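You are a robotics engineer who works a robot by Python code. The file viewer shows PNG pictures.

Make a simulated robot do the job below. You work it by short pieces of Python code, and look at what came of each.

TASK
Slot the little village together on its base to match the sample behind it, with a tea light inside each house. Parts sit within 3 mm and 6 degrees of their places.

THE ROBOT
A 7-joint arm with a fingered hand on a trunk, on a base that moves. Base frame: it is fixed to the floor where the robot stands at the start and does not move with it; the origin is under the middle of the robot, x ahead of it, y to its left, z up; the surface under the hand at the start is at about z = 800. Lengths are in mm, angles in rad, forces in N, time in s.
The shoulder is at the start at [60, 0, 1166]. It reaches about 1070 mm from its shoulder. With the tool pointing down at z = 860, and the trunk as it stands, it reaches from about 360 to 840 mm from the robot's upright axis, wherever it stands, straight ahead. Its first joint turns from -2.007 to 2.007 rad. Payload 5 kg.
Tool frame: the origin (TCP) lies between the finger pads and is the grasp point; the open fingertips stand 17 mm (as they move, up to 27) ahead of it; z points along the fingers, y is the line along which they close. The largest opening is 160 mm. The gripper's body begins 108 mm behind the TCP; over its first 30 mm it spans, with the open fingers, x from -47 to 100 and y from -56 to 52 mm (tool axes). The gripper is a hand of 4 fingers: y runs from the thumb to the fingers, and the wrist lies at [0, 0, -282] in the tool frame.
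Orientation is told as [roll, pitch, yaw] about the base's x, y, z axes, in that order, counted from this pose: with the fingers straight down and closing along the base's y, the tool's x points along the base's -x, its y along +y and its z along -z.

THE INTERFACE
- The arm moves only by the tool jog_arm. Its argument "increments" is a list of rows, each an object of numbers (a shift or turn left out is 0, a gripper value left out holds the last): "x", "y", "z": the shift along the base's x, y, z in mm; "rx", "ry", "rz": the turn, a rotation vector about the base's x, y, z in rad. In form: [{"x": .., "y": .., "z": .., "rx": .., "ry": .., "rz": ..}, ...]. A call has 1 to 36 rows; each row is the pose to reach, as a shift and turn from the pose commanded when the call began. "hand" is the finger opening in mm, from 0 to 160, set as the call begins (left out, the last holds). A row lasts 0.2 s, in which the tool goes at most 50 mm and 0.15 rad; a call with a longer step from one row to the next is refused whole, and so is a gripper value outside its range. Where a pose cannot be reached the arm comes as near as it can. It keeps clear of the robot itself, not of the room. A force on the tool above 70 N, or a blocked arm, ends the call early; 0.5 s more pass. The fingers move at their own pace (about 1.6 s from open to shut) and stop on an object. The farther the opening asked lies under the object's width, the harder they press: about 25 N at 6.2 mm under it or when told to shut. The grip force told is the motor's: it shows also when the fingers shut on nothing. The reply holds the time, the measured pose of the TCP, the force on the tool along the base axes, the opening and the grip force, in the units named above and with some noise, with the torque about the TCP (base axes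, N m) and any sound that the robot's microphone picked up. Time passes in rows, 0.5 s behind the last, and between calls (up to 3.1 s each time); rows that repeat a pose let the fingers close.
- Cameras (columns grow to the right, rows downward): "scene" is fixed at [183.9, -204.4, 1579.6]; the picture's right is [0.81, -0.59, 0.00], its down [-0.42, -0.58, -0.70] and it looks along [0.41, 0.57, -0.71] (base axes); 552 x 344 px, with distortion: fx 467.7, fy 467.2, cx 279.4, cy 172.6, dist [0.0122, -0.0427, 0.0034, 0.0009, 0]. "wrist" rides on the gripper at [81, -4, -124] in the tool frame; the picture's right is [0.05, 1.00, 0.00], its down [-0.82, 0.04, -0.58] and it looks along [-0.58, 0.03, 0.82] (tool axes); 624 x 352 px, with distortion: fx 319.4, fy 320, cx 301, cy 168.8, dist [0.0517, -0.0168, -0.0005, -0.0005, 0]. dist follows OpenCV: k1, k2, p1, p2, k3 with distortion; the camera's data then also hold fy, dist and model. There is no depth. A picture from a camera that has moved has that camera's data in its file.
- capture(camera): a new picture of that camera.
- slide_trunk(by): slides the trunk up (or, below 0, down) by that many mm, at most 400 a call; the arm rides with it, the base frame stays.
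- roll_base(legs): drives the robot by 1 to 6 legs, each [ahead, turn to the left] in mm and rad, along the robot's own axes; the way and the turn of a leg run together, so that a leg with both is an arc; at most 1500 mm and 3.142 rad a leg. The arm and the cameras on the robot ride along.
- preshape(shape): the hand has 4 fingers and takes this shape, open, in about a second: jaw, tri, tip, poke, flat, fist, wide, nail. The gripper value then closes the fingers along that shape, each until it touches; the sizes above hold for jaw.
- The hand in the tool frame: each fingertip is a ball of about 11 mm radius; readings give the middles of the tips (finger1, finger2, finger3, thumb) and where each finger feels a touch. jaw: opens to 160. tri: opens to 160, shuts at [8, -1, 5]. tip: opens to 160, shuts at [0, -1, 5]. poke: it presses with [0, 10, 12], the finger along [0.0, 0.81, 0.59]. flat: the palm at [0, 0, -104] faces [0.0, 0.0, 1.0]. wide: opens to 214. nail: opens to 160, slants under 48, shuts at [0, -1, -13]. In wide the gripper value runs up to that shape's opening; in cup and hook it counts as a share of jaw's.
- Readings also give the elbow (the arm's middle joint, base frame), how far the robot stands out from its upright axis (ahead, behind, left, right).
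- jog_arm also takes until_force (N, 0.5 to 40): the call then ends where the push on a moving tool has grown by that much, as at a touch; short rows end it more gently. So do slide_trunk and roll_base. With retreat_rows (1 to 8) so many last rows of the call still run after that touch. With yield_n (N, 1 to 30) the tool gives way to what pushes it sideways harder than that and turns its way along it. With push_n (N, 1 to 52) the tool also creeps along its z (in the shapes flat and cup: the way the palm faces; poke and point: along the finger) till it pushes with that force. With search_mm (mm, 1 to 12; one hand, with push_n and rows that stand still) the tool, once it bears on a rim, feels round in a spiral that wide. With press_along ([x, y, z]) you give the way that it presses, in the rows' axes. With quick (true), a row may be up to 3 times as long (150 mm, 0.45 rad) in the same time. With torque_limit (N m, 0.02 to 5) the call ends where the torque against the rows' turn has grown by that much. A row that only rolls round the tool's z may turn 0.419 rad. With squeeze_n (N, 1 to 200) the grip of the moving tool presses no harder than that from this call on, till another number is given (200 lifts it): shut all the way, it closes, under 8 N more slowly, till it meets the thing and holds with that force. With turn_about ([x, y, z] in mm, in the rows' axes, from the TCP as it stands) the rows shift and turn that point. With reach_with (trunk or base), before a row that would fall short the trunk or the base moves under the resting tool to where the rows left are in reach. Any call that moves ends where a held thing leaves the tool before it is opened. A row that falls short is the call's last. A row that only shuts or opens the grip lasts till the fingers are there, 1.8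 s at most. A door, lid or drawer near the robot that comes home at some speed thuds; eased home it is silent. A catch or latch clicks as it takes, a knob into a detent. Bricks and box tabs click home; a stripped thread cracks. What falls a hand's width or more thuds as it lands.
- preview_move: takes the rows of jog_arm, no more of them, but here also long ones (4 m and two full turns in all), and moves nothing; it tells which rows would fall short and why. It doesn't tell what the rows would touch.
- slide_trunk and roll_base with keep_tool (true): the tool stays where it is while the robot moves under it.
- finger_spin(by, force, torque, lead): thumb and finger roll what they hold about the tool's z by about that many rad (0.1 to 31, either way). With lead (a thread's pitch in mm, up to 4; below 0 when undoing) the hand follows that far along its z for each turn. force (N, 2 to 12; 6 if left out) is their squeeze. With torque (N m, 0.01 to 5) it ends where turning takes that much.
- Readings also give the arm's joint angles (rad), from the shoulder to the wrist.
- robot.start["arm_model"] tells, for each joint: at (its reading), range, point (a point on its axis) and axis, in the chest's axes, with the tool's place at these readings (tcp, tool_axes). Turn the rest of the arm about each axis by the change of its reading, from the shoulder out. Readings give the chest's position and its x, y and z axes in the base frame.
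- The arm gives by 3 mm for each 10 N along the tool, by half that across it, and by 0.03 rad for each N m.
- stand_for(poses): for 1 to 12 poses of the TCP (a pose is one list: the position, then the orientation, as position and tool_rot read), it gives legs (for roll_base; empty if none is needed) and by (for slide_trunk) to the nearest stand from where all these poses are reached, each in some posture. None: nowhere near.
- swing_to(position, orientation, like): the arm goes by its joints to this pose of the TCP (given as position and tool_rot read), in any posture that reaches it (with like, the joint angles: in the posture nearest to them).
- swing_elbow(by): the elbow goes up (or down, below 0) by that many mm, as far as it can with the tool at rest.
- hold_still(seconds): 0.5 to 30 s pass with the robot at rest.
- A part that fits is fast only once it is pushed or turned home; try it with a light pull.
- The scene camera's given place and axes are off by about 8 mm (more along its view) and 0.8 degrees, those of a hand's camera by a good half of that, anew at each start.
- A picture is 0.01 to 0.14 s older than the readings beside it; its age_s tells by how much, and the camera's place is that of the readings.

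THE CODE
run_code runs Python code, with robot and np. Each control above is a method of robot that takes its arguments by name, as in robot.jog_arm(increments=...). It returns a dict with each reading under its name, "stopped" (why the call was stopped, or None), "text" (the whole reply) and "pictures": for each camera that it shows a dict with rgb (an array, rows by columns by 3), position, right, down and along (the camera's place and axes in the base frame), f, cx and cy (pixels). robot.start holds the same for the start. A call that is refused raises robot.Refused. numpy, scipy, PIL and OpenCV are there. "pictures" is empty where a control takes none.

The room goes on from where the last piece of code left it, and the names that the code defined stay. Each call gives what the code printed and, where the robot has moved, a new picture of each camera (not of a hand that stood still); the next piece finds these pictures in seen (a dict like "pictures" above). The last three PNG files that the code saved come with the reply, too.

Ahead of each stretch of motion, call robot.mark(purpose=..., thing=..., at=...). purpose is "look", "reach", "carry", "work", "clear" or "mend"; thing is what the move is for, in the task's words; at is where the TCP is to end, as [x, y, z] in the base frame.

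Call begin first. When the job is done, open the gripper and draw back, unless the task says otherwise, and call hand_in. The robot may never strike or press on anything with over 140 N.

Request:
begin()

```text
The code runs in /workdir/runs/start0.
time_s: 0.0
position: [541.4, -62.7, 1131.2]
tool_rot: [0.001, 0.0, 0.001]
ft_force: [0.0, -0.3, -0.1]
wrist_torque: [0.01, -0.02, 0.03]
width: 160.2
grasp_force: 0.0
shape: jaw
fingertips: [[29.9, 89.7, 6.8], [-0.2, 90.8, 6.4], [-30.1, 90.3, 6.7], [0.3, -92.1, 5.1]]
joint angles: [0.176, 0.187, 0.054, 1.808, -0.393, 1.354, -2.073]
elbow: [170.2, -14.6, 1537.6]
trunk travel left (down, up): [-775.0, 215.0]
robot x, y, heading: [1.9, 2.7, -0.001]
stands out: [604.0, 302.0, 345.0, 345.0]
chest position: [0.1, 0.0, 1165.9]
chest axes: [[1.0, 0.0, 0.0], [0.0, 1.0, 0.0], [0.0, 0.0, 1.0]]
at 0 s; pictures: scene, wrist
```

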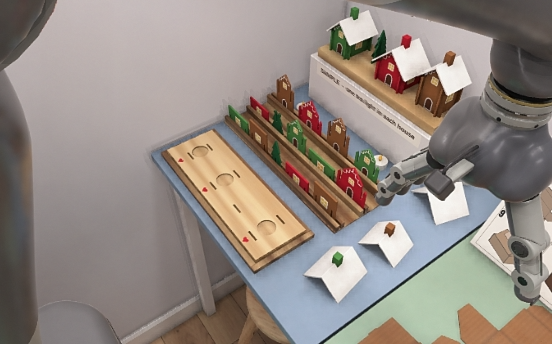

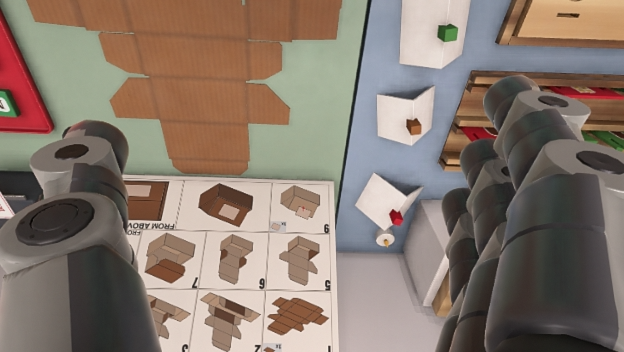

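```python
import numpy as np, cv2, json
from PIL import Image
S=robot.start
print(S.keys())
print({k:v for k,v in S.items() if k not in ('pictures',)})
for c,p in S['pictures'].items():
    print(c,{k:v for k,v in p.items() if k!='rgb'})
def up(rgb,name,box=None,s=3):
    im=Image.fromarray(rgb)
    if box: im=im.crop(box)
    im=im.resize((int(im.width*s),int(im.height*s)),Image.LANCZOS)
    im.save(name)
up(S['pictures']['scene']['rgb'],'a.png',(140,0,500,320),4)
up(S['pictures']['wrist']['rgb'],'b.png',None,2.5)
```

```text
dict_keys(['stopped', 'text', 'time_s', 'position', 'tool_rot', 'ft_force', 'wrist_torque', 'width', 'grasp_force', 'shape', 'fingertips', 'joint angles', 'elbow', 'trunk travel left (down, up)', 'robot x, y, heading', 'stands out', 'chest position', 'chest axes', 'pictures', 'arm_model'])
{'stopped': None, 'text': 'time_s: 0.0\nposition: [541.4, -62.7, 1131.2]\ntool_rot: [0.001, 0.0, 0.001]\nft_force: [0.0, -0.3, -0.1]\nwrist_torque: [0.01, -0.02, 0.03]\nwidth: 160.2\ngrasp_force: 0.0\nshape: jaw\nfingertips: [[29.9, 89.7, 6.8], [-0.2, 90.8, 6.4], [-30.1, 90.3, 6.7], [0.3, -92.1, 5.1]]\njoint angles: [0.176, 0.187, 0.054, 1.808, -0.393, 1.354, -2.073]\nelbow: [170.2, -14.6, 1537.6]\ntrunk travel left (down, up): [-775.0, 215.0]\nrobot x, y, heading: [1.9, 2.7, -0.001]\nstands out: [604.0, 302.0, 345.0, 345.0]\nchest position: [0.1, 0.0, 1165.9]\nchest axes: [[1.0, 0.0, 0.0], [0.0, 1.0, 0.0], [0.0, 0.0, 1.0]]', 'time_s': 0.0, 'position': [541.4, -62.7, 1131.2], 'tool_rot': [0.001, 0.0, 0.001], 'ft_force': [0.0, -0.3, -0.1], 'wrist_torque': [0.01, -0.02, 0.03], 'width': 160.2, 'grasp_force': 0.0, 'shape': 'jaw', 'fingertips': [[29.9, 89.7, 6.8], [-0.2, 90.8, 6.4], [-30.1, 90.3, 6.7], [0.3, -92.1, 5.1]], 'joint angles': [0.176, 0.187, 0.054, 1.808,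 -0.393, 1.354, -2.073], 'elbow': [170.2, -14.6, 1537.6], 'trunk travel left (down, up)': [-775.0, 215.0], 'robot x, y, heading': [1.9, 2.7, -0.001], 'stands out': [604.0, 302.0, 345.0, 345.0], 'chest position': [0.1, 0.0, 1165.9], 'chest axes': [[1.0, 0.0, 0.0], [0.0, 1.0, 0.0], [0.0, 0.0, 1.0]], 'arm_model': {'at': [0.17663, 0.18727, 0.05341, 1.80729, -0.3934, 1.35472, -2.07293], 'range': [[-1.95477, 1.95477], [-0.31416, 2.70526], [-2.56563, 2.56563], [0.03491, 2.56563], [-2.86234, 2.86234], [-2.86234, 2.86234], [-3.00197, 3.00197]], 'point': [[60.0, 0.0, -99.9], [60.0, 0.0, 0.1], [81.2, -3.8, 114.1], [169.4, -17.5, 372.8], [299.3, -33.5, 357.2], [541.3, -62.6, 247.4], [541.3, -62.6, 177.4]], 'axis': [[0.0, 0.0, -1.0], [0.1757, 0.9844, 0.0], [0.1832, -0.0327, 0.9825], [0.1238, 0.9923, 0.01], [0.9052, -0.1088, -0.4109], [0.4168, 0.7591, -0.5001], [0.0001, 0.0001, -1.0]], 'slides': [False, False, False, False, False, False, False], 'tcp': [541.3, -62.6, -34.4], 'tool_axes': [[-1.0, 0.0, -0.0001], [0.0, 1.0, 0.0001], [0.0001, 0.0001, -1.0]]}}
scene {'position': array([ 183.9, -204.4, 1579.6]), 'right': array([ 0.8101, -0.5863,  0.    ]), 'down': array([-0.4167, -0.5757, -0.7035]), 'along': array([ 0.4125,  0.5699, -0.7107]), 'f': 467.7, 'cx': 279.4, 'cy': 172.6, 'fy': 467.2, 'dist': array([ 0.0122, -0.0427,  0.0034,  0.0009,  0.    ]), 'model': 'radial', 'age_s': 0.107}
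wrist {'position': array([ 459.4,  -66.7, 1256. ]), 'right': array([-5.160e-02,  9.987e-01, -8.000e-04]), 'down': array([0.8161, 0.0426, 0.5763]), 'along': array([ 0.5756,  0.029 , -0.8172]), 'f': 319.4, 'cx': 301.0, 'cy': 168.8, 'fy': 320.0, 'dist': array([ 0.0517, -0.0168, -0.0005, -0.0005,  0.    ]), 'model': 'radial', 'age_s': 0.041}
at 0 s; pictures: a.png, b.png
```

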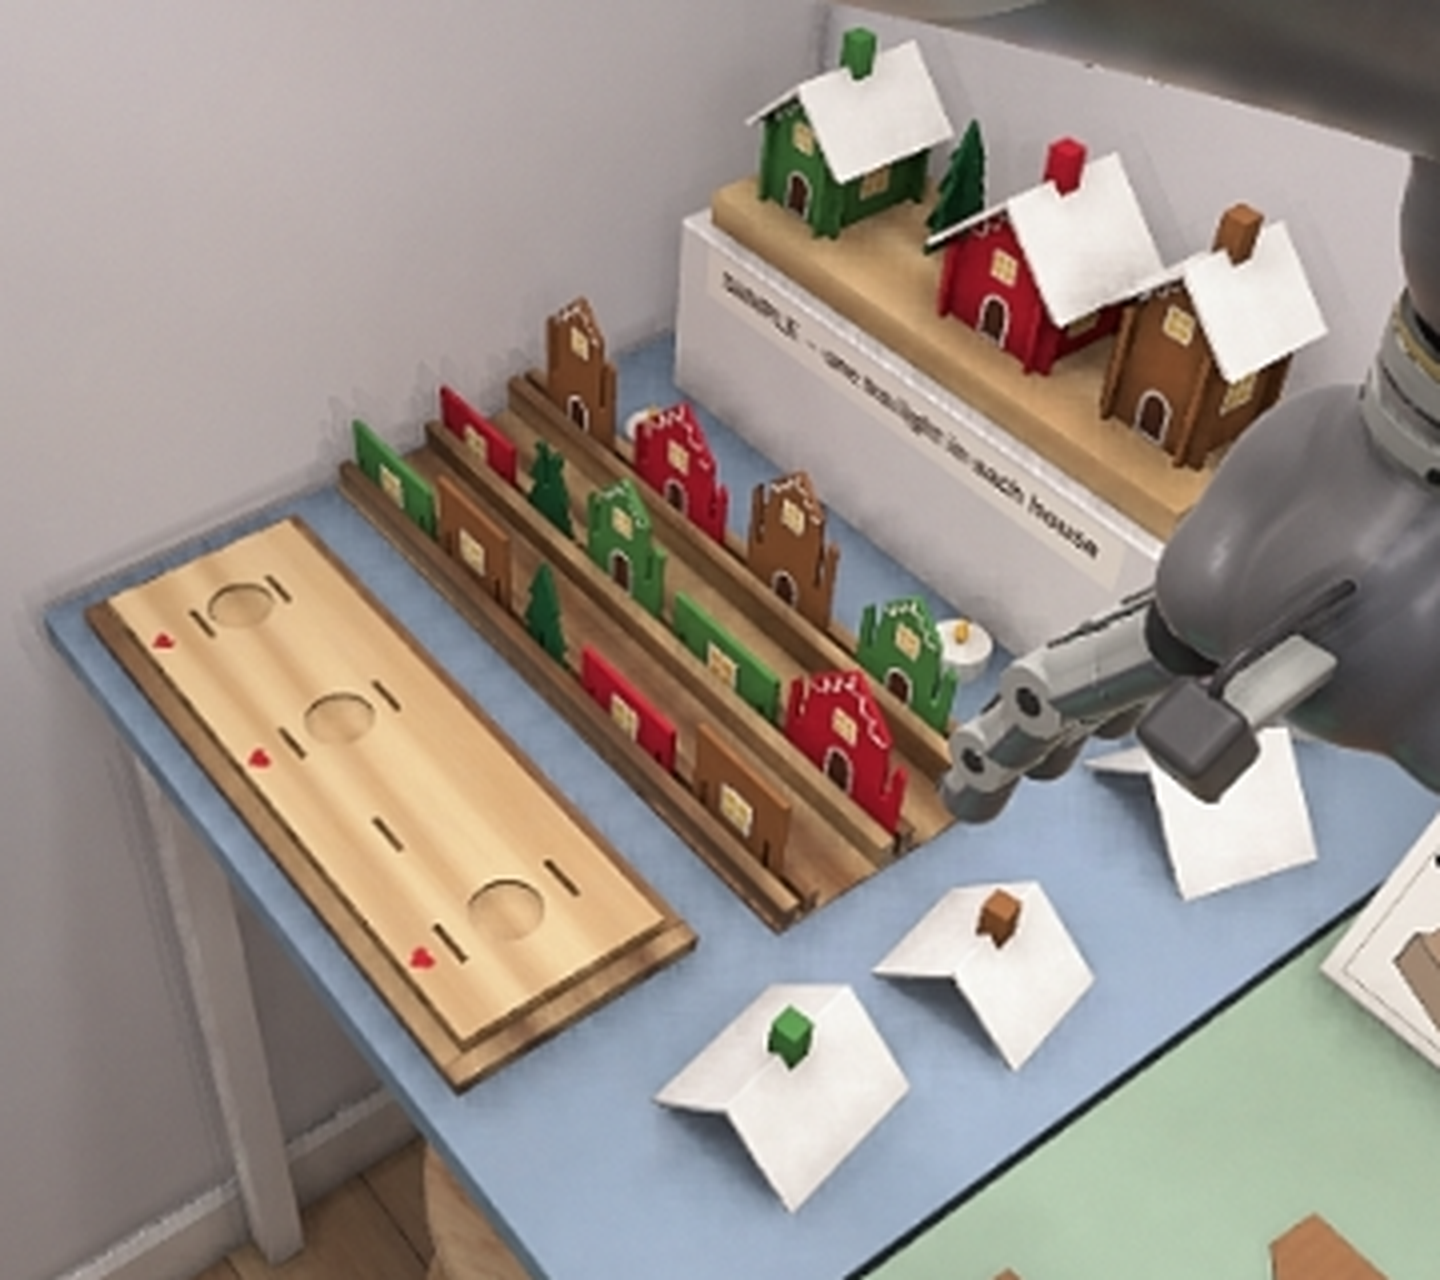

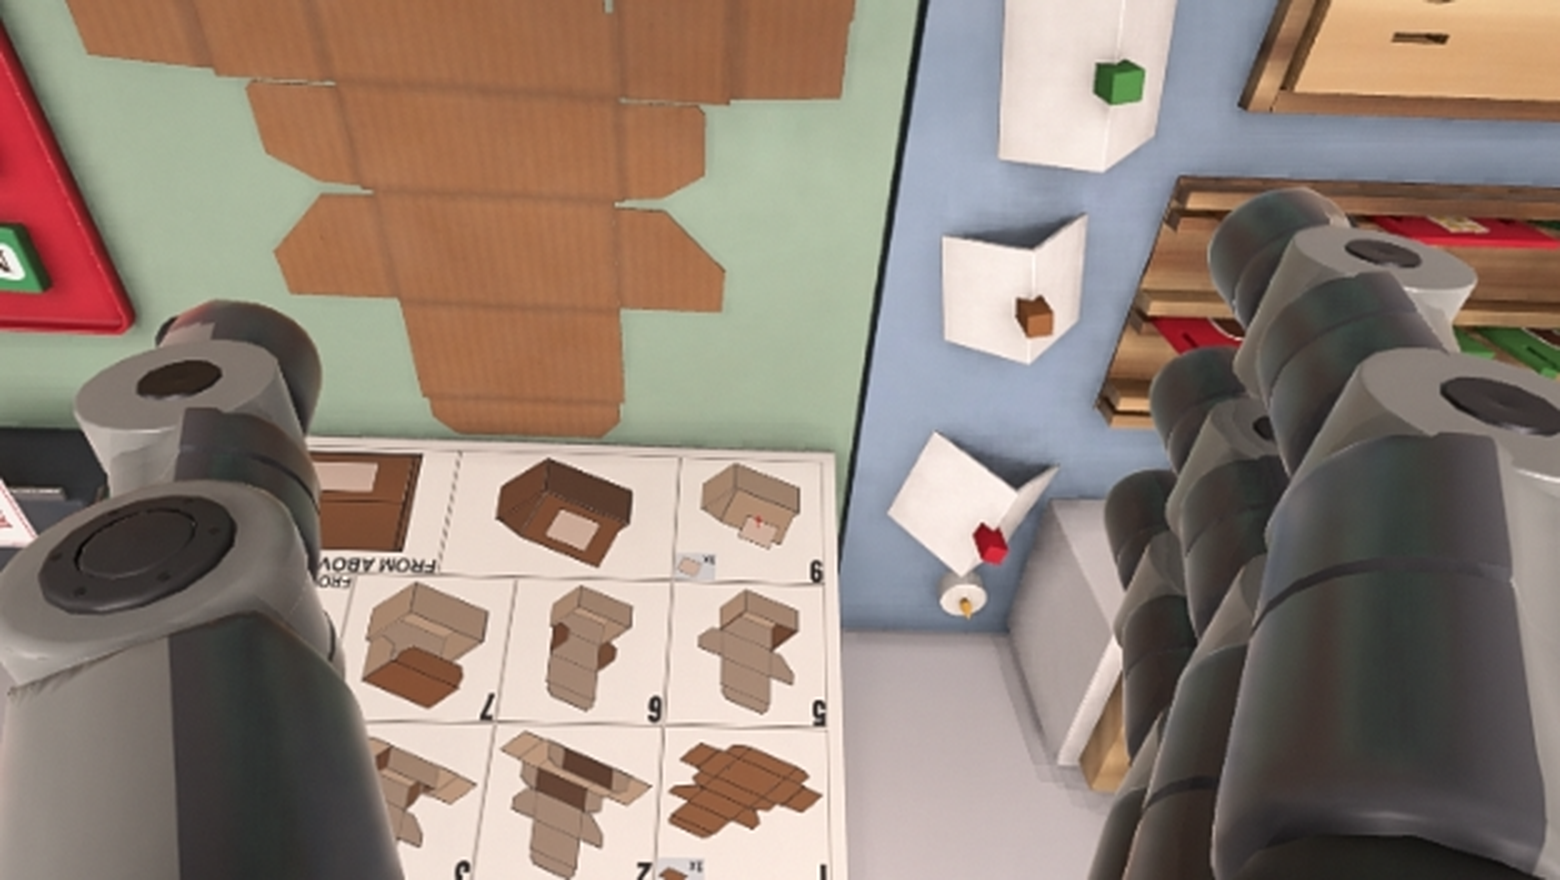

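```python
import time
def grab(cam,n=1):
    ims=[]
    for i in range(n):
        r=robot.capture(camera=cam)
        p=r['pictures'][cam]
        ims.append(p['rgb'].astype(np.float32))
    p=dict(p); p['rgbf']=np.mean(ims,0); p['rgb']=np.clip(p['rgbf']+0.5,0,255).astype(np.uint8)
    p['r']={k:v for k,v in r.items() if k!='pictures'}
    return p
def Kof(p): return np.array([[p['f'],0,p['cx']],[0,p['fy'],p['cy']],[0,0,1.]])
def Rof(p): return np.array([p['right'],p['down'],p['along']],float)
def ray(p,uv):
    uv=np.array(uv,float).reshape(-1,1,2)
    n=cv2.undistortPoints(uv,Kof(p),np.array(p['dist'],float)).reshape(-1,2)
    d=np.c_[n,np.ones(len(n))]@Rof(p)
    return d/np.linalg.norm(d,axis=1,keepdims=True)
def hit(p,uv,z):
    d=ray(p,uv); o=np.array(p['position'],float)
    t=(np.asarray(z)-o[2])/d[:,2]
    return o+d*t[:,None]
def proj(p,X):
    X=np.array(X,float).reshape(-1,3)
    c=(X-np.array(p['position']))@Rof(p).T
    x=c[:,0]/c[:,2]; y=c[:,1]/c[:,2]
    k1,k2,p1,p2,k3=p['dist']; r2=x*x+y*y
    f=1+k1*r2+k2*r2*r2+k3*r2**3
    xd=x*f+2*p1*x*y+p2*(r2+2*x*x); yd=y*f+p1*(r2+2*y*y)+2*p2*x*y
    return np.c_[xd*p['f']+p['cx'],yd*p['fy']+p['cy']]
sc0=grab('scene',8)
print(sc0['r'])
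up(sc0['rgb'],'a.png',(310,0,480,140),8)
up(sc0['rgb'],'b.png',(215,65,400,240),8)
up(sc0['rgb'],'c.png',(150,120,330,280),8)
```

```text
{'stopped': None, 'text': 'taken', 'taken': ''}
at 0 s; pictures: a.png, b.png, c.png
```

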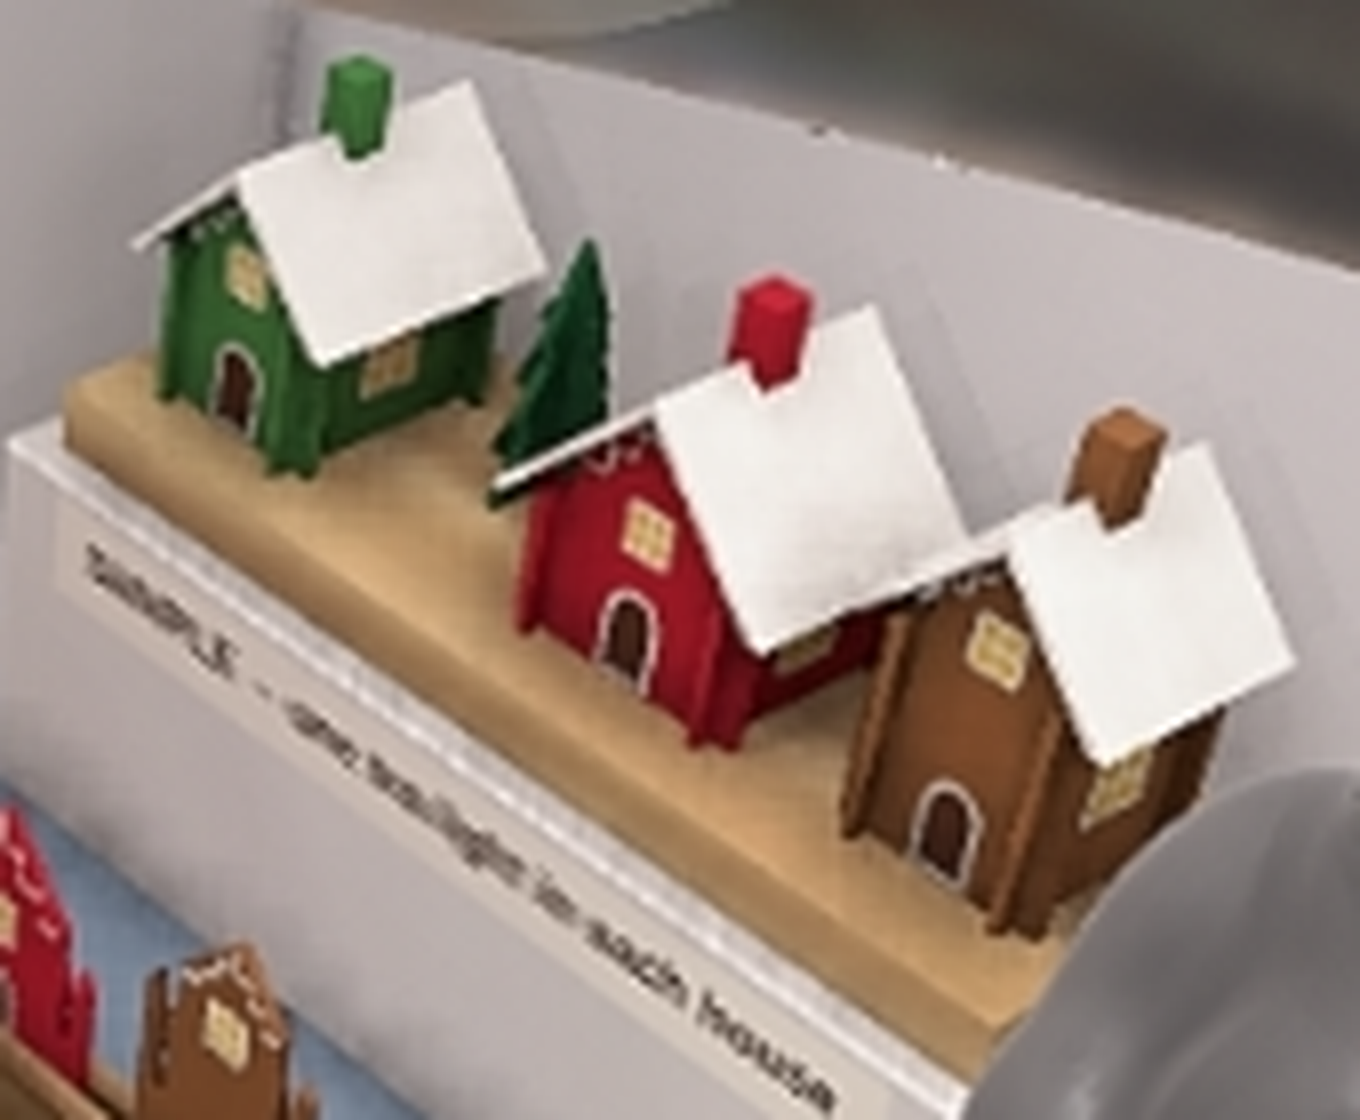

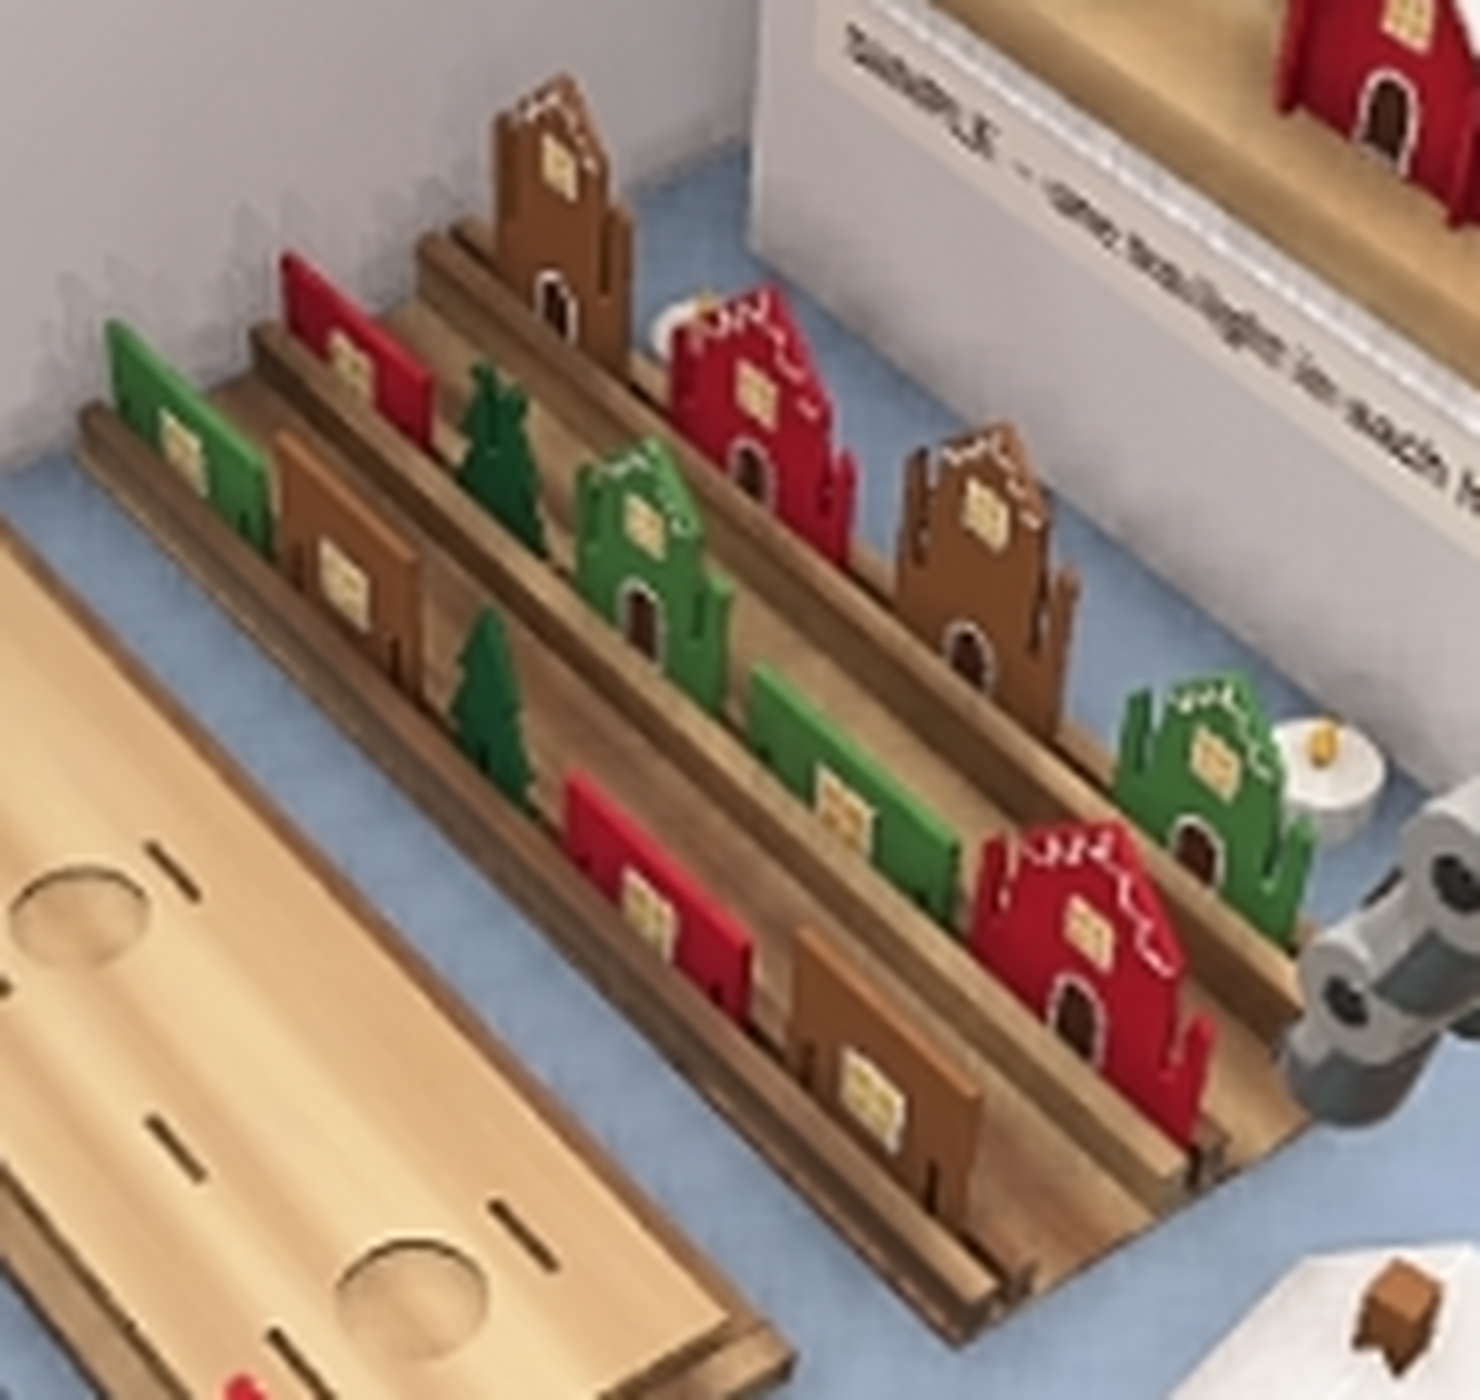

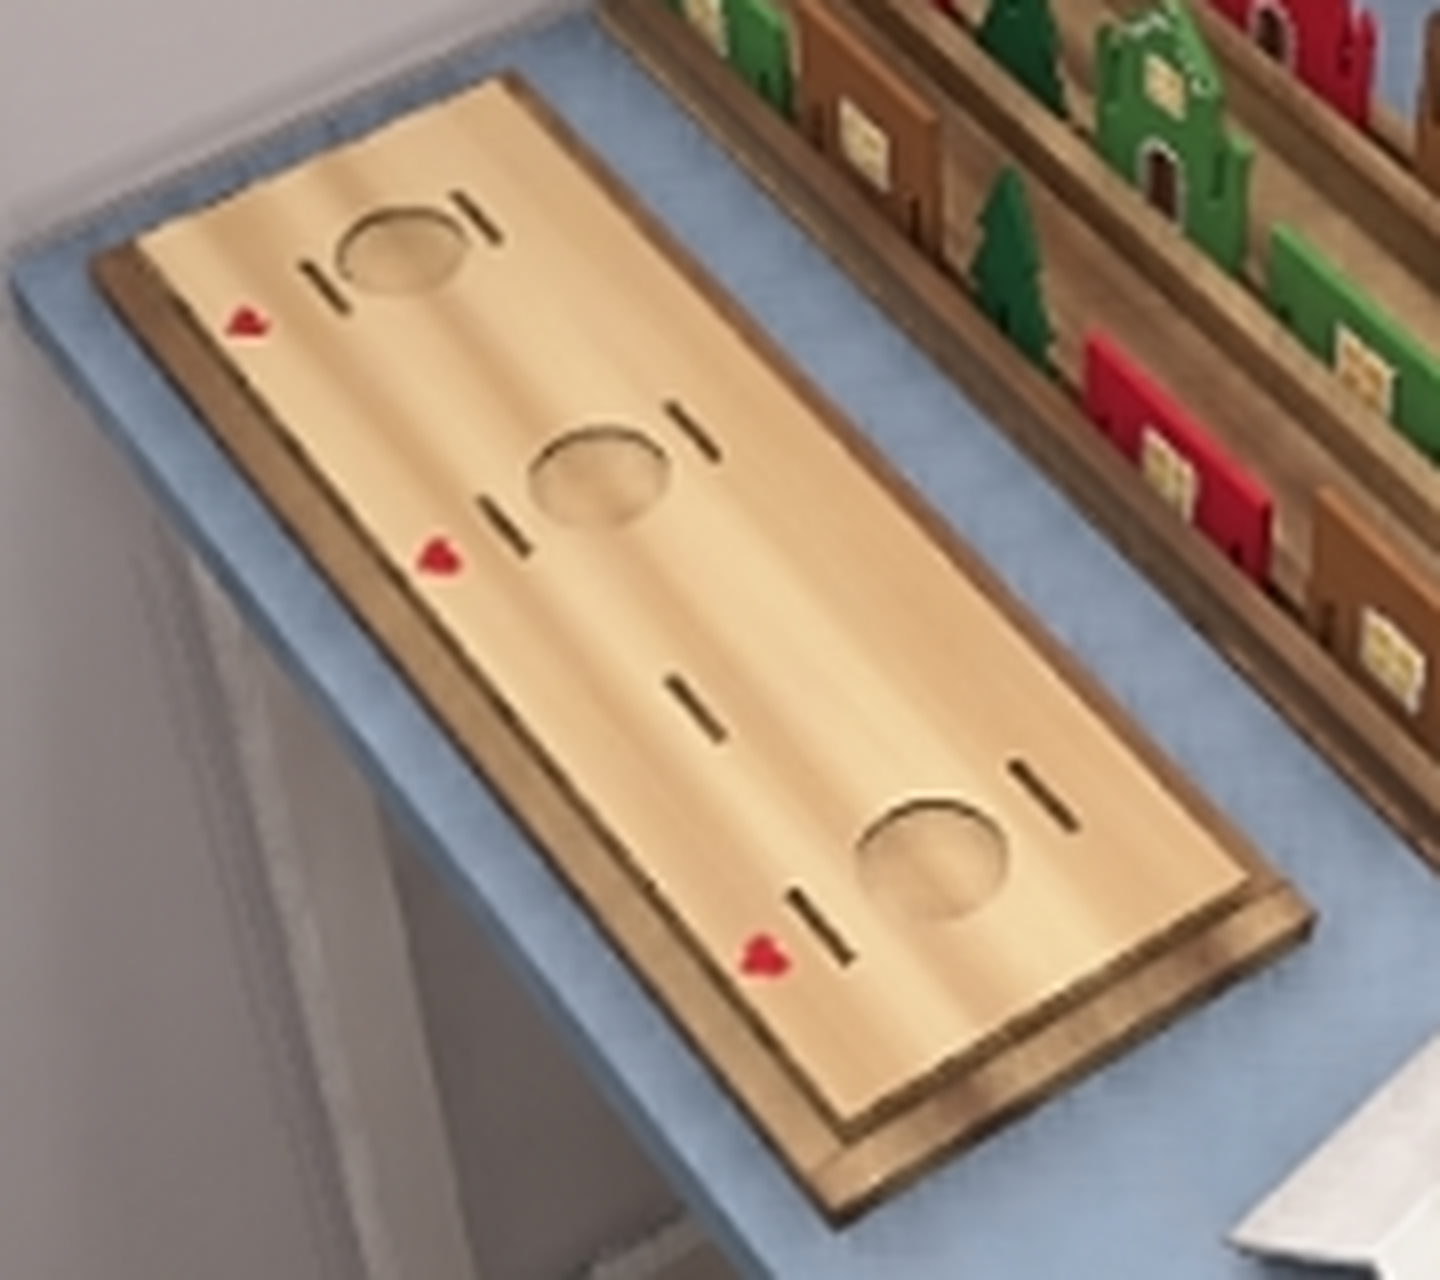

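```python
def cv(pt,box,s): return ((pt[0]+0.5)/s+box[0]-0.5,(pt[1]+0.5)/s+box[1]-0.5)
bc=(150,120); 
pts={'A1a':(305,262),'A1b':(347,312),'A2a':(457,193),'A2b':(500,243),'Ac':(402,252),
'B1a':(482,497),'B1b':(528,555),'B2a':(670,403),'B2b':(718,460),'Bc':(598,478),
'Ta':(671,677),'Tb':(722,741),
'C1a':(793,890),'C1b':(851,963),'C2a':(1014,762),'C2b':(1076,830),'Cc':(932,861),
'c1':(135,240),'c2':(497,78),'c3':(1248,880),'c4':(846,1120)}
np.set_printoptions(precision=1,suppress=True,linewidth=160)
for k,v in pts.items(): print(k,hit(sc0,cv(v,bc,8),818)[0])
bb=(215,65)
for k,v in {'r1':(80,450),'r2':(960,1345),'r3':(1310,1120),'tl2':(1325,790),'tl1':(700,350)}.items(): print(k,hit(sc0,cv(v,bb,8),800)[0])
w0=grab('wrist',4)
for k,v in {'roofg':(1120,85),'roofb':(1035,318),'roofr':(990,545)}.items(): print(k,hit(w0,cv(v,(0,0),2.5),850)[0])
for k,v in {'tl3':(963,595),'rackc':(1178,180),'rackc2':(1110,425),'basec':(1240,108)}.items(): print(k,hit(w0,cv(v,(0,0),2.5),805)[0])
def tri(obs):
    A=np.zeros((3,3));b=np.zeros(3)
    for p,uv in obs:
        d=ray(p,uv)[0];M=np.eye(3)-np.outer(d,d);A+=M;b+=M@np.array(p['position'])
    X=np.linalg.solve(A,b)
    return X,[proj(p,X)[0]-np.array(uv) for p,uv in obs]
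b0=(140,0)
print(tri([(sc0,cv((790,1020),b0,4)),(w0,cv((1122,85),(0,0),2.5))]))
print(tri([(sc0,cv((1000,905),b0,4)),(w0,cv((1037,323),(0,0),2.5))]))
print(tri([(sc0,cv((697,940),b0,4)),(w0,cv((1240,106),(0,0),2.5))]))
print(tri([(sc0,cv((780,930),b0,4)),(w0,cv((1178,178),(0,0),2.5))]))
print(tri([(sc0,cv((1090,980),b0,4)),(w0,cv((943,345),(0,0),2.5))]))
print(tri([(sc0,cv((562,878),b0,4)),(w0,cv((1420,38),(0,0),2.5))]))
```

```text
A1a [488.2 590.7 818. ]
A1b [488.  564.1 818. ]
A2a [540.5 591.1 818. ]
A2b [539.7 563.8 818. ]
Ac [513.9 577.6 818. ]
B1a [482.4 474.8 818. ]
B1b [481.6 448.  818. ]
B2a [545.  475.6 818. ]
B2b [543.9 448.1 818. ]
Bc [512.6 462.  818. ]
Ta [490.  386.9 818. ]
Tb [489.1 360.  818. ]
C1a [477.3 307.7 818. ]
C1b [476.5 280.  818. ]
C2a [547.4 308.9 818. ]
C2b [547.2 281.1 818. ]
Cc [511.3 294.6 818. ]
c1 [451.4 629.6 818. ]
c2 [577.8 631.4 818. ]
c3 [573.2 242.3 818. ]
c4 [449.5 242.  818. ]
r1 [632.1 661.5 800. ]
r2 [626.2 211.2 800. ]
r3 [754.4 213.7 800. ]
tl2 [850.1 305.  800. ]
tl1 [830.6 584.1 800. ]
roofg [541.5 111.  850. ]
roofb [664.8 103.3 850. ]
roofr [840.2 117.  850. ]
tl3 [938.4 127.7 805. ]
rackc [598.4 179.  805. ]
rackc2 [766.2 193.9 805. ]
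basec [559.5 197.4 805. ]
(array([525.1,  90.9, 929.6]), [array([5.1, 6.2]), array([14.8,  0.2])])
(array([ 588. ,   50.9, 1004.6]), [array([5.3, 4.7]), array([12.9,  0. ])])
(array([547. , 176.3, 869.8]), [array([3.7, 7.2]), array([14.1,  3.1])])
(array([576.3, 152.5, 882.1]), [array([3.9, 6.7]), array([12.8,  2.7])])
(array([606.9,  19.8, 984.7]), [array([3.9, 1.3]), array([ 6. , -2.5])])
(array([520.4, 251.2, 858. ]), [array([2.1, 7.5]), array([14.1,  5.2])])
at 0 s; pictures: none, as the robot has not moved
```

```python
from scipy.spatial.transform import Rotation as Rot
R0=np.diag([-1.,1,-1])
def Rtool(rpy): return Rot.from_euler('xyz',rpy).as_matrix()@R0
def tipsW(r): return np.array(r['fingertips'])@Rtool(r['tool_rot']).T+np.array(r['position'])
T=tipsW(S); print(T); uv=proj(sc0,T); print(uv)
def show(p,name,box=None,s=3,pts=None,lines=None,circ=None):
    rgb=p['rgb']
    if box is None: box=(0,0,rgb.shape[1],rgb.shape[0])
    box=tuple(int(round(b)) for b in box)
    im=Image.fromarray(rgb).crop(box); im=np.array(im.resize((int(im.width*s),int(im.height*s)),Image.BICUBIC))
    f=lambda q:(int(round(((q[0]-box[0]+0.5)*s-0.5)*16)),int(round(((q[1]-box[1]+0.5)*s-0.5)*16)))
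    if pts is not None:
        for q in pts: cv2.circle(im,f(q),3*16,(255,0,255),1,cv2.LINE_AA,4)
    if lines is not None:
        for L in lines:
            for a,b in zip(L[:-1],L[1:]):
                if np.all(np.abs(a)<3000) and np.all(np.abs(b)<3000): cv2.line(im,f(a),f(b),(0,255,255),1,cv2.LINE_AA,4)
    if circ is not None:
        for q,r in circ: cv2.circle(im,f(q),int(r*s*16),(255,255,0),1,cv2.LINE_AA,4)
    if name: Image.fromarray(im).save(name)
    return im
def circs(p,T,r=11): 
    return [(proj(p,t)[0],r*p['f']/((t-p['position'])@p['along'])) for t in T]
show(sc0,'a.png',None,2.8,circ=circs(sc0,T))
show(w0,'b.png',None,2.4,circ=circs(w0,T))
print('wall floor',hit(sc0,[(160,329),(235,289)],0))
print('table',hit(sc0,[(152,153),(310,85),(280,320),(325,342),(510,208)],800))
print('leg',hit(sc0,[(208,316)],0))
```

```text
[[ 511.4   27.  1124.5]
 [ 541.5   28.1 1124.9]
 [ 571.4   27.6 1124.6]
 [ 541.2 -154.8 1126. ]]
[[382.3 212.7]
 [398.5 201.4]
 [414.8 191.8]
 [524.5 306.3]]
wall floor [[296.2 677.    0. ]
 [598.2 656.4   0. ]]
table [[423.6 658.7 800. ]
 [916.6 657.4 800. ]
 [420.3 120.5 800. ]
 [459.3  42.3 800. ]
 [980.4  39.1 800. ]]
leg [[459.8 620.1   0. ]]
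at 0 s; pictures: a.png, b.png
```

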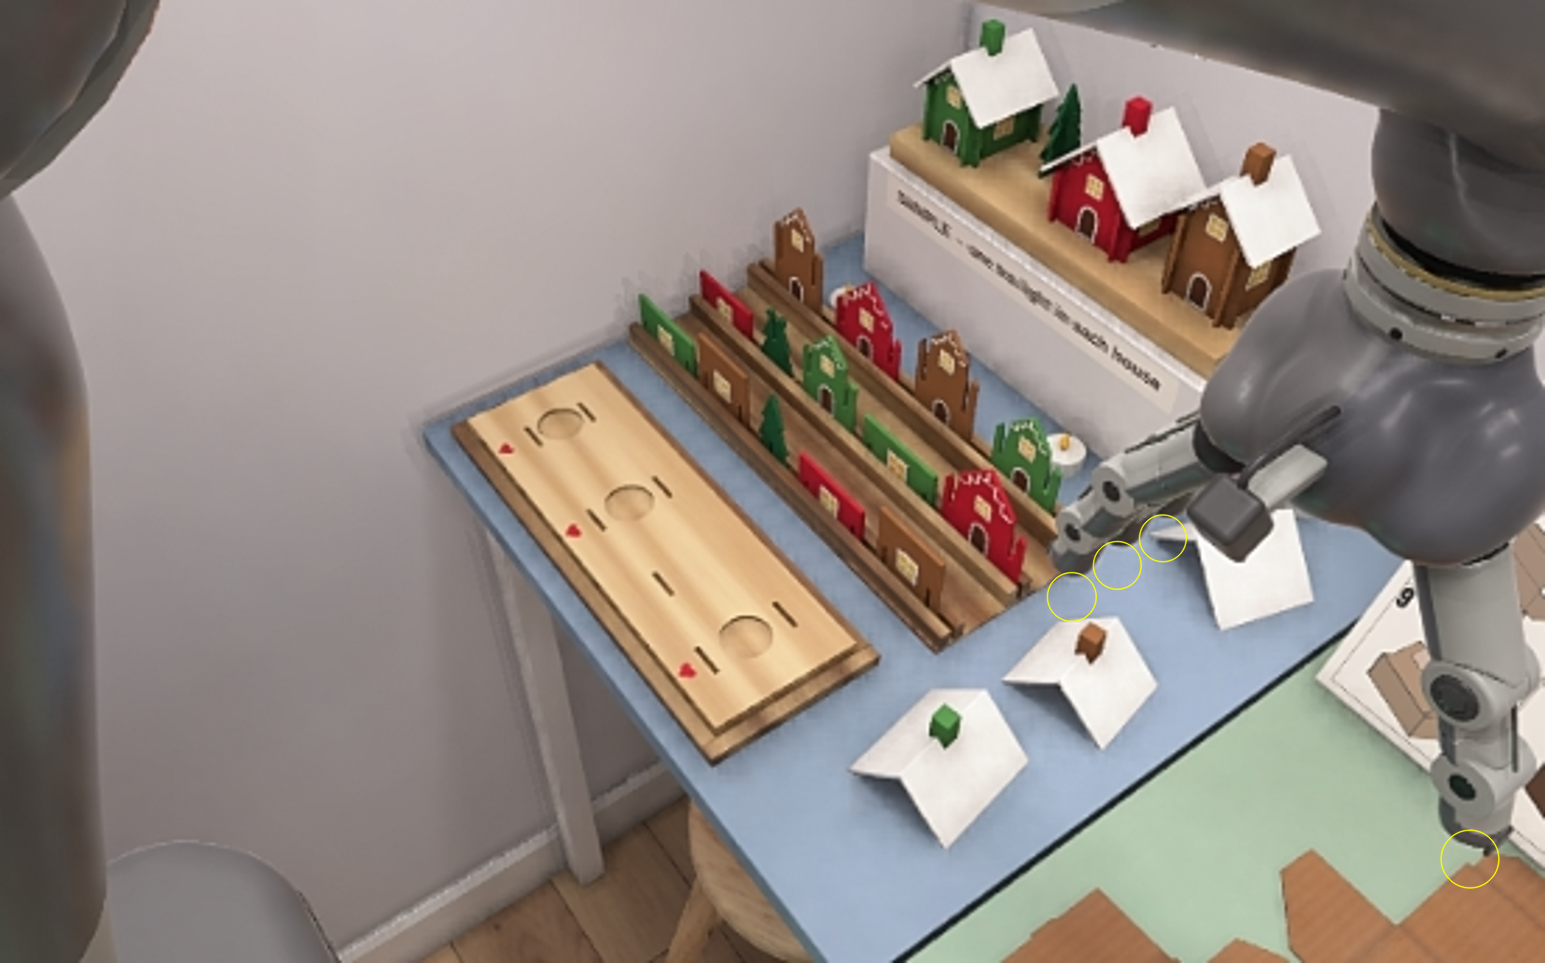

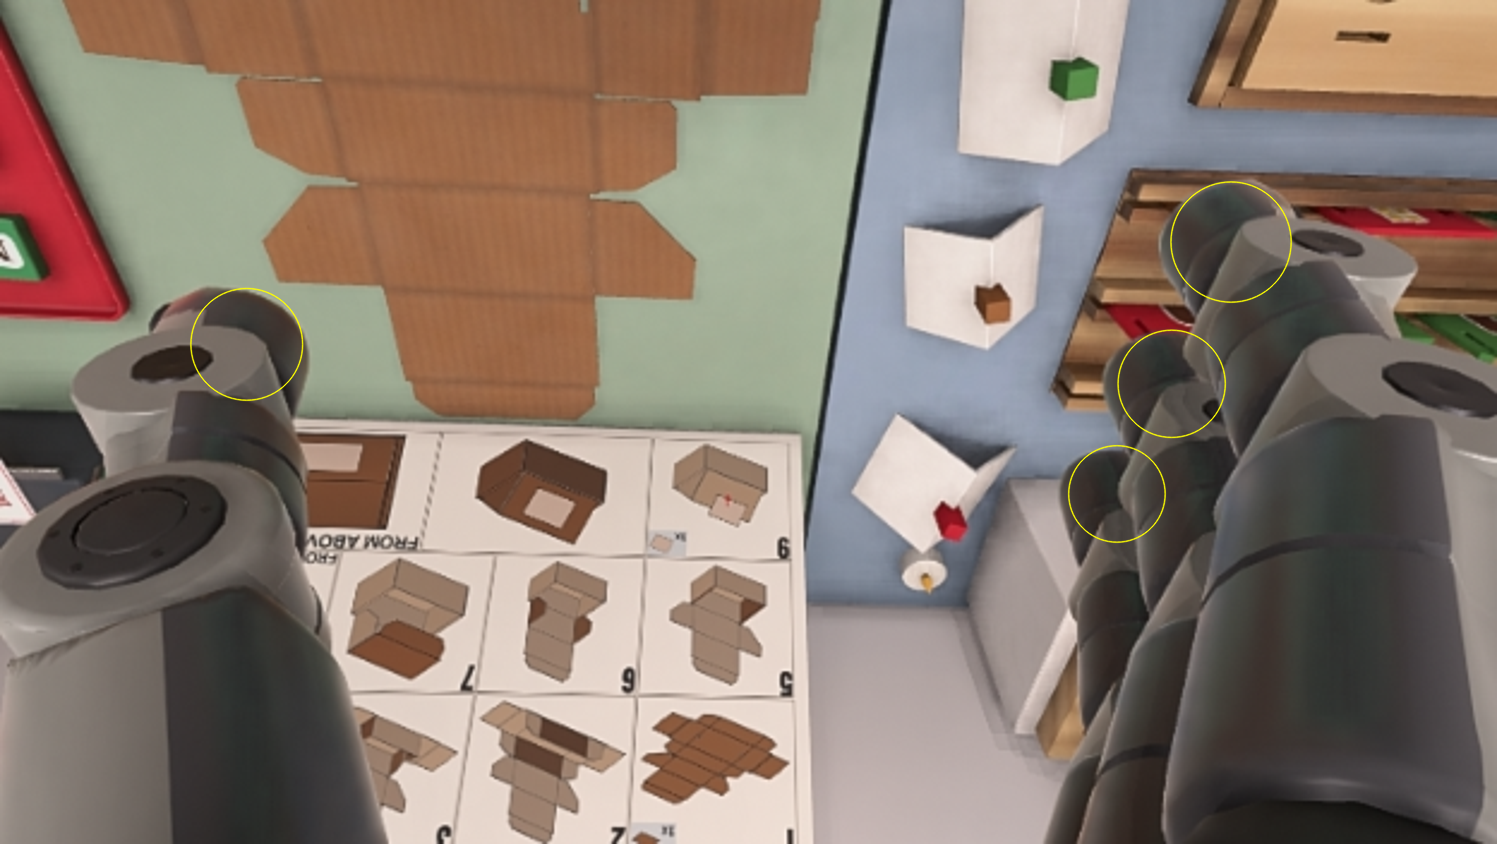

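```python
from scipy.optimize import least_squares
def corr(p,c):
    q=dict(p); R=Rof(p)
    q['position']=np.array(p['position'])+np.array(c[:3])@R
    R2=Rot.from_rotvec(c[3:6]).as_matrix().T@R
    q['right'],q['down'],q['along']=R2
    return q
W=lambda pt:cv(pt,(0,0),2.5); Sx=lambda pt:cv(pt,(140,0),4)
pairs=[(Sx((790,1020)),W((1122,85)),None),(Sx((1000,905)),W((1037,323)),None),(Sx((697,940)),W((1240,106)),None),
(Sx((780,932)),W((1178,178)),800),(Sx((562,878)),W((1420,38)),None),
(Sx((1015,1070)),W((943,237)),803),(Sx((1093,978)),W((943,345)),803),(Sx((873,970)),W((1087,214)),803),(Sx((908,1085)),W((1000,160)),803),
(Sx((1187,898)),W((937,432)),803),(Sx((1317,858)),W((889,512)),803),(Sx((1087,763)),W((1060,465)),803),(Sx((1322,968)),W((835,453)),803)]
fs=[(0,cv((1074,547),(0,0),2.8)),(3,cv((1470,818),(0,0),2.8))]
X0=np.array([hit(w0,b,810)[0] for a,b,z in pairs])
def res(v):
    a=corr(sc0,v[:6]); b=corr(w0,v[6:12]); X=v[12:].reshape(-1,3); r=[]
    for (ua,ub,z),x in zip(pairs,X):
        r+=list((proj(a,x)[0]-ua)/0.7)+list((proj(b,x)[0]-ub)/0.7)
        if z: r.append((x[2]-z)/4)
    for i,u in fs: r+=list((proj(a,T[i])[0]-u)/2)
    r+=list(v[:3]/8)+list(v[3:6]/0.014)+list(v[6:9]/3)+list(v[9:12]/0.007)
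    return np.array(r)
o=least_squares(res,np.r_[np.zeros(12),X0.ravel()],x_scale='jac',loss='soft_l1')
np.set_printoptions(precision=3)
print(o.x[:12]); np.set_printoptions(precision=1); print(o.x[12:].reshape(-1,3)); print(res(o.x))
cS=o.x[:6].copy(); sc=corr(sc0,cS)
for k,v in pts.items(): print(k,hit(sc,cv(v,bc,8),818)[0])
for k,v in {'r1':(80,450),'r2':(960,1345),'r3':(1310,1120)}.items(): print(k,hit(sc,cv(v,bb,8),800)[0])
for k,v in {'tl2':(1325,765),'tl1':(700,325)}.items(): print(k,hit(sc,cv(v,bb,8),818)[0])
print('wall floor',hit(sc,[(160,329),(235,289)],0))
print('table',hit(sc,[(152,153),(310,85),(280,320),(325,342),(510,208)],800))
print('ped',hit(sc,[(309,96)],800),'leg',hit(sc,[(208,316)],0))
print('robot base',hit(sc,[(65,300),(105,315),(120,340),(40,308)],300))
```

```text
[ 5.274  6.991  5.372 -0.026 -0.008 -0.008  2.293 -0.074 -1.553 -0.001 -0.     0.002]
[[539.3 110.7 861.2]
 [666.7 107.3 853.4]
 [557.9 197.9 809.6]
 [599.1 183.8 801. ]
 [520.7 261.9 823.7]
 [638.5  57.5 802.5]
 [710.3  72.  801.9]
 [620.9 138.1 803.3]
 [592.4  80.9 801.9]
 [781.1  80.  802.9]
 [856.4  58.1 803.1]
 [805.7 173.2 803.3]
 [802.7  11.4 803.3]]
[ 0.7  1.6  0.8  0.2  0.5  0.7  0.6  0.1  0.2  0.5  0.3  0.2 -0.6 -0.1 -0.3  0.1  0.3 -0.1 -1.3 -0.4 -0.3 -0.1 -0.3 -0.2 -0.1 -0.1  2.  -0.6  0.3 -1.2 -0.3
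 -0.2 -0.  -0.1  0.1  0.1  0.1 -0.5 -0.2 -0.3 -0.3 -0.7 -0.1 -0.5  0.3 -0.  -0.   0.1  0.1  0.1  0.  -0.8  0.1 -0.3  0.4  0.1 -0.   0.3  0.1  0.2  0.1 -0.3
  0.6 -0.1 -0.6  0.7  0.9  0.7 -1.9 -0.6 -0.6  0.8 -0.  -0.5 -0.2 -0.1  0.3]
A1a [459.8 544.3 818. ]
A1b [460.1 519.2 818. ]
A2a [509.7 544.5 818. ]
A2b [509.6 518.7 818. ]
Ac [484.6 531.8 818. ]
B1a [456.4 434.8 818. ]
B1b [456.2 409.4 818. ]
B2a [516.4 435.5 818. ]
B2b [515.9 409.4 818. ]
Bc [485.7 422.6 818. ]
Ta [465.4 351.2 818. ]
Tb [465.1 325.6 818. ]
C1a [454.6 275.7 818. ]
C1b [454.4 249.2 818. ]
C2a [522.1 277.  818. ]
C2b [522.5 250.4 818. ]
Cc [487.6 263.2 818. ]
c1 [423.9 581.  818. ]
c2 [544.5 582.1 818. ]
c3 [548.3 213.3 818. ]
c4 [429.  212.7 818. ]
r1 [595.6 610.5 800. ]
r2 [600.  183.6 800. ]
r3 [722.9 186.5 800. ]
tl2 [804.  269.8 818. ]
tl1 [779.3 529.9 818. ]
wall floor [[263.8 625.9   0. ]
 [559.5 606.9   0. ]]
table [[396.7 608.9 800. ]
 [864.6 605.4 800. ]
 [402.7  95.3 800. ]
 [442.1  19.8 800. ]
 [943.6  20.2 800. ]]
ped [[832.2 568.1 800. ]] leg [[424.8 571.2   0. ]]
robot base [[ 57.2 712.  300. ]
 [137.2 597.5 300. ]
 [144.1 501.7 300. ]
 [-11.4 729.  300. ]]
at 0 s; pictures: none, as the robot has not moved
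```

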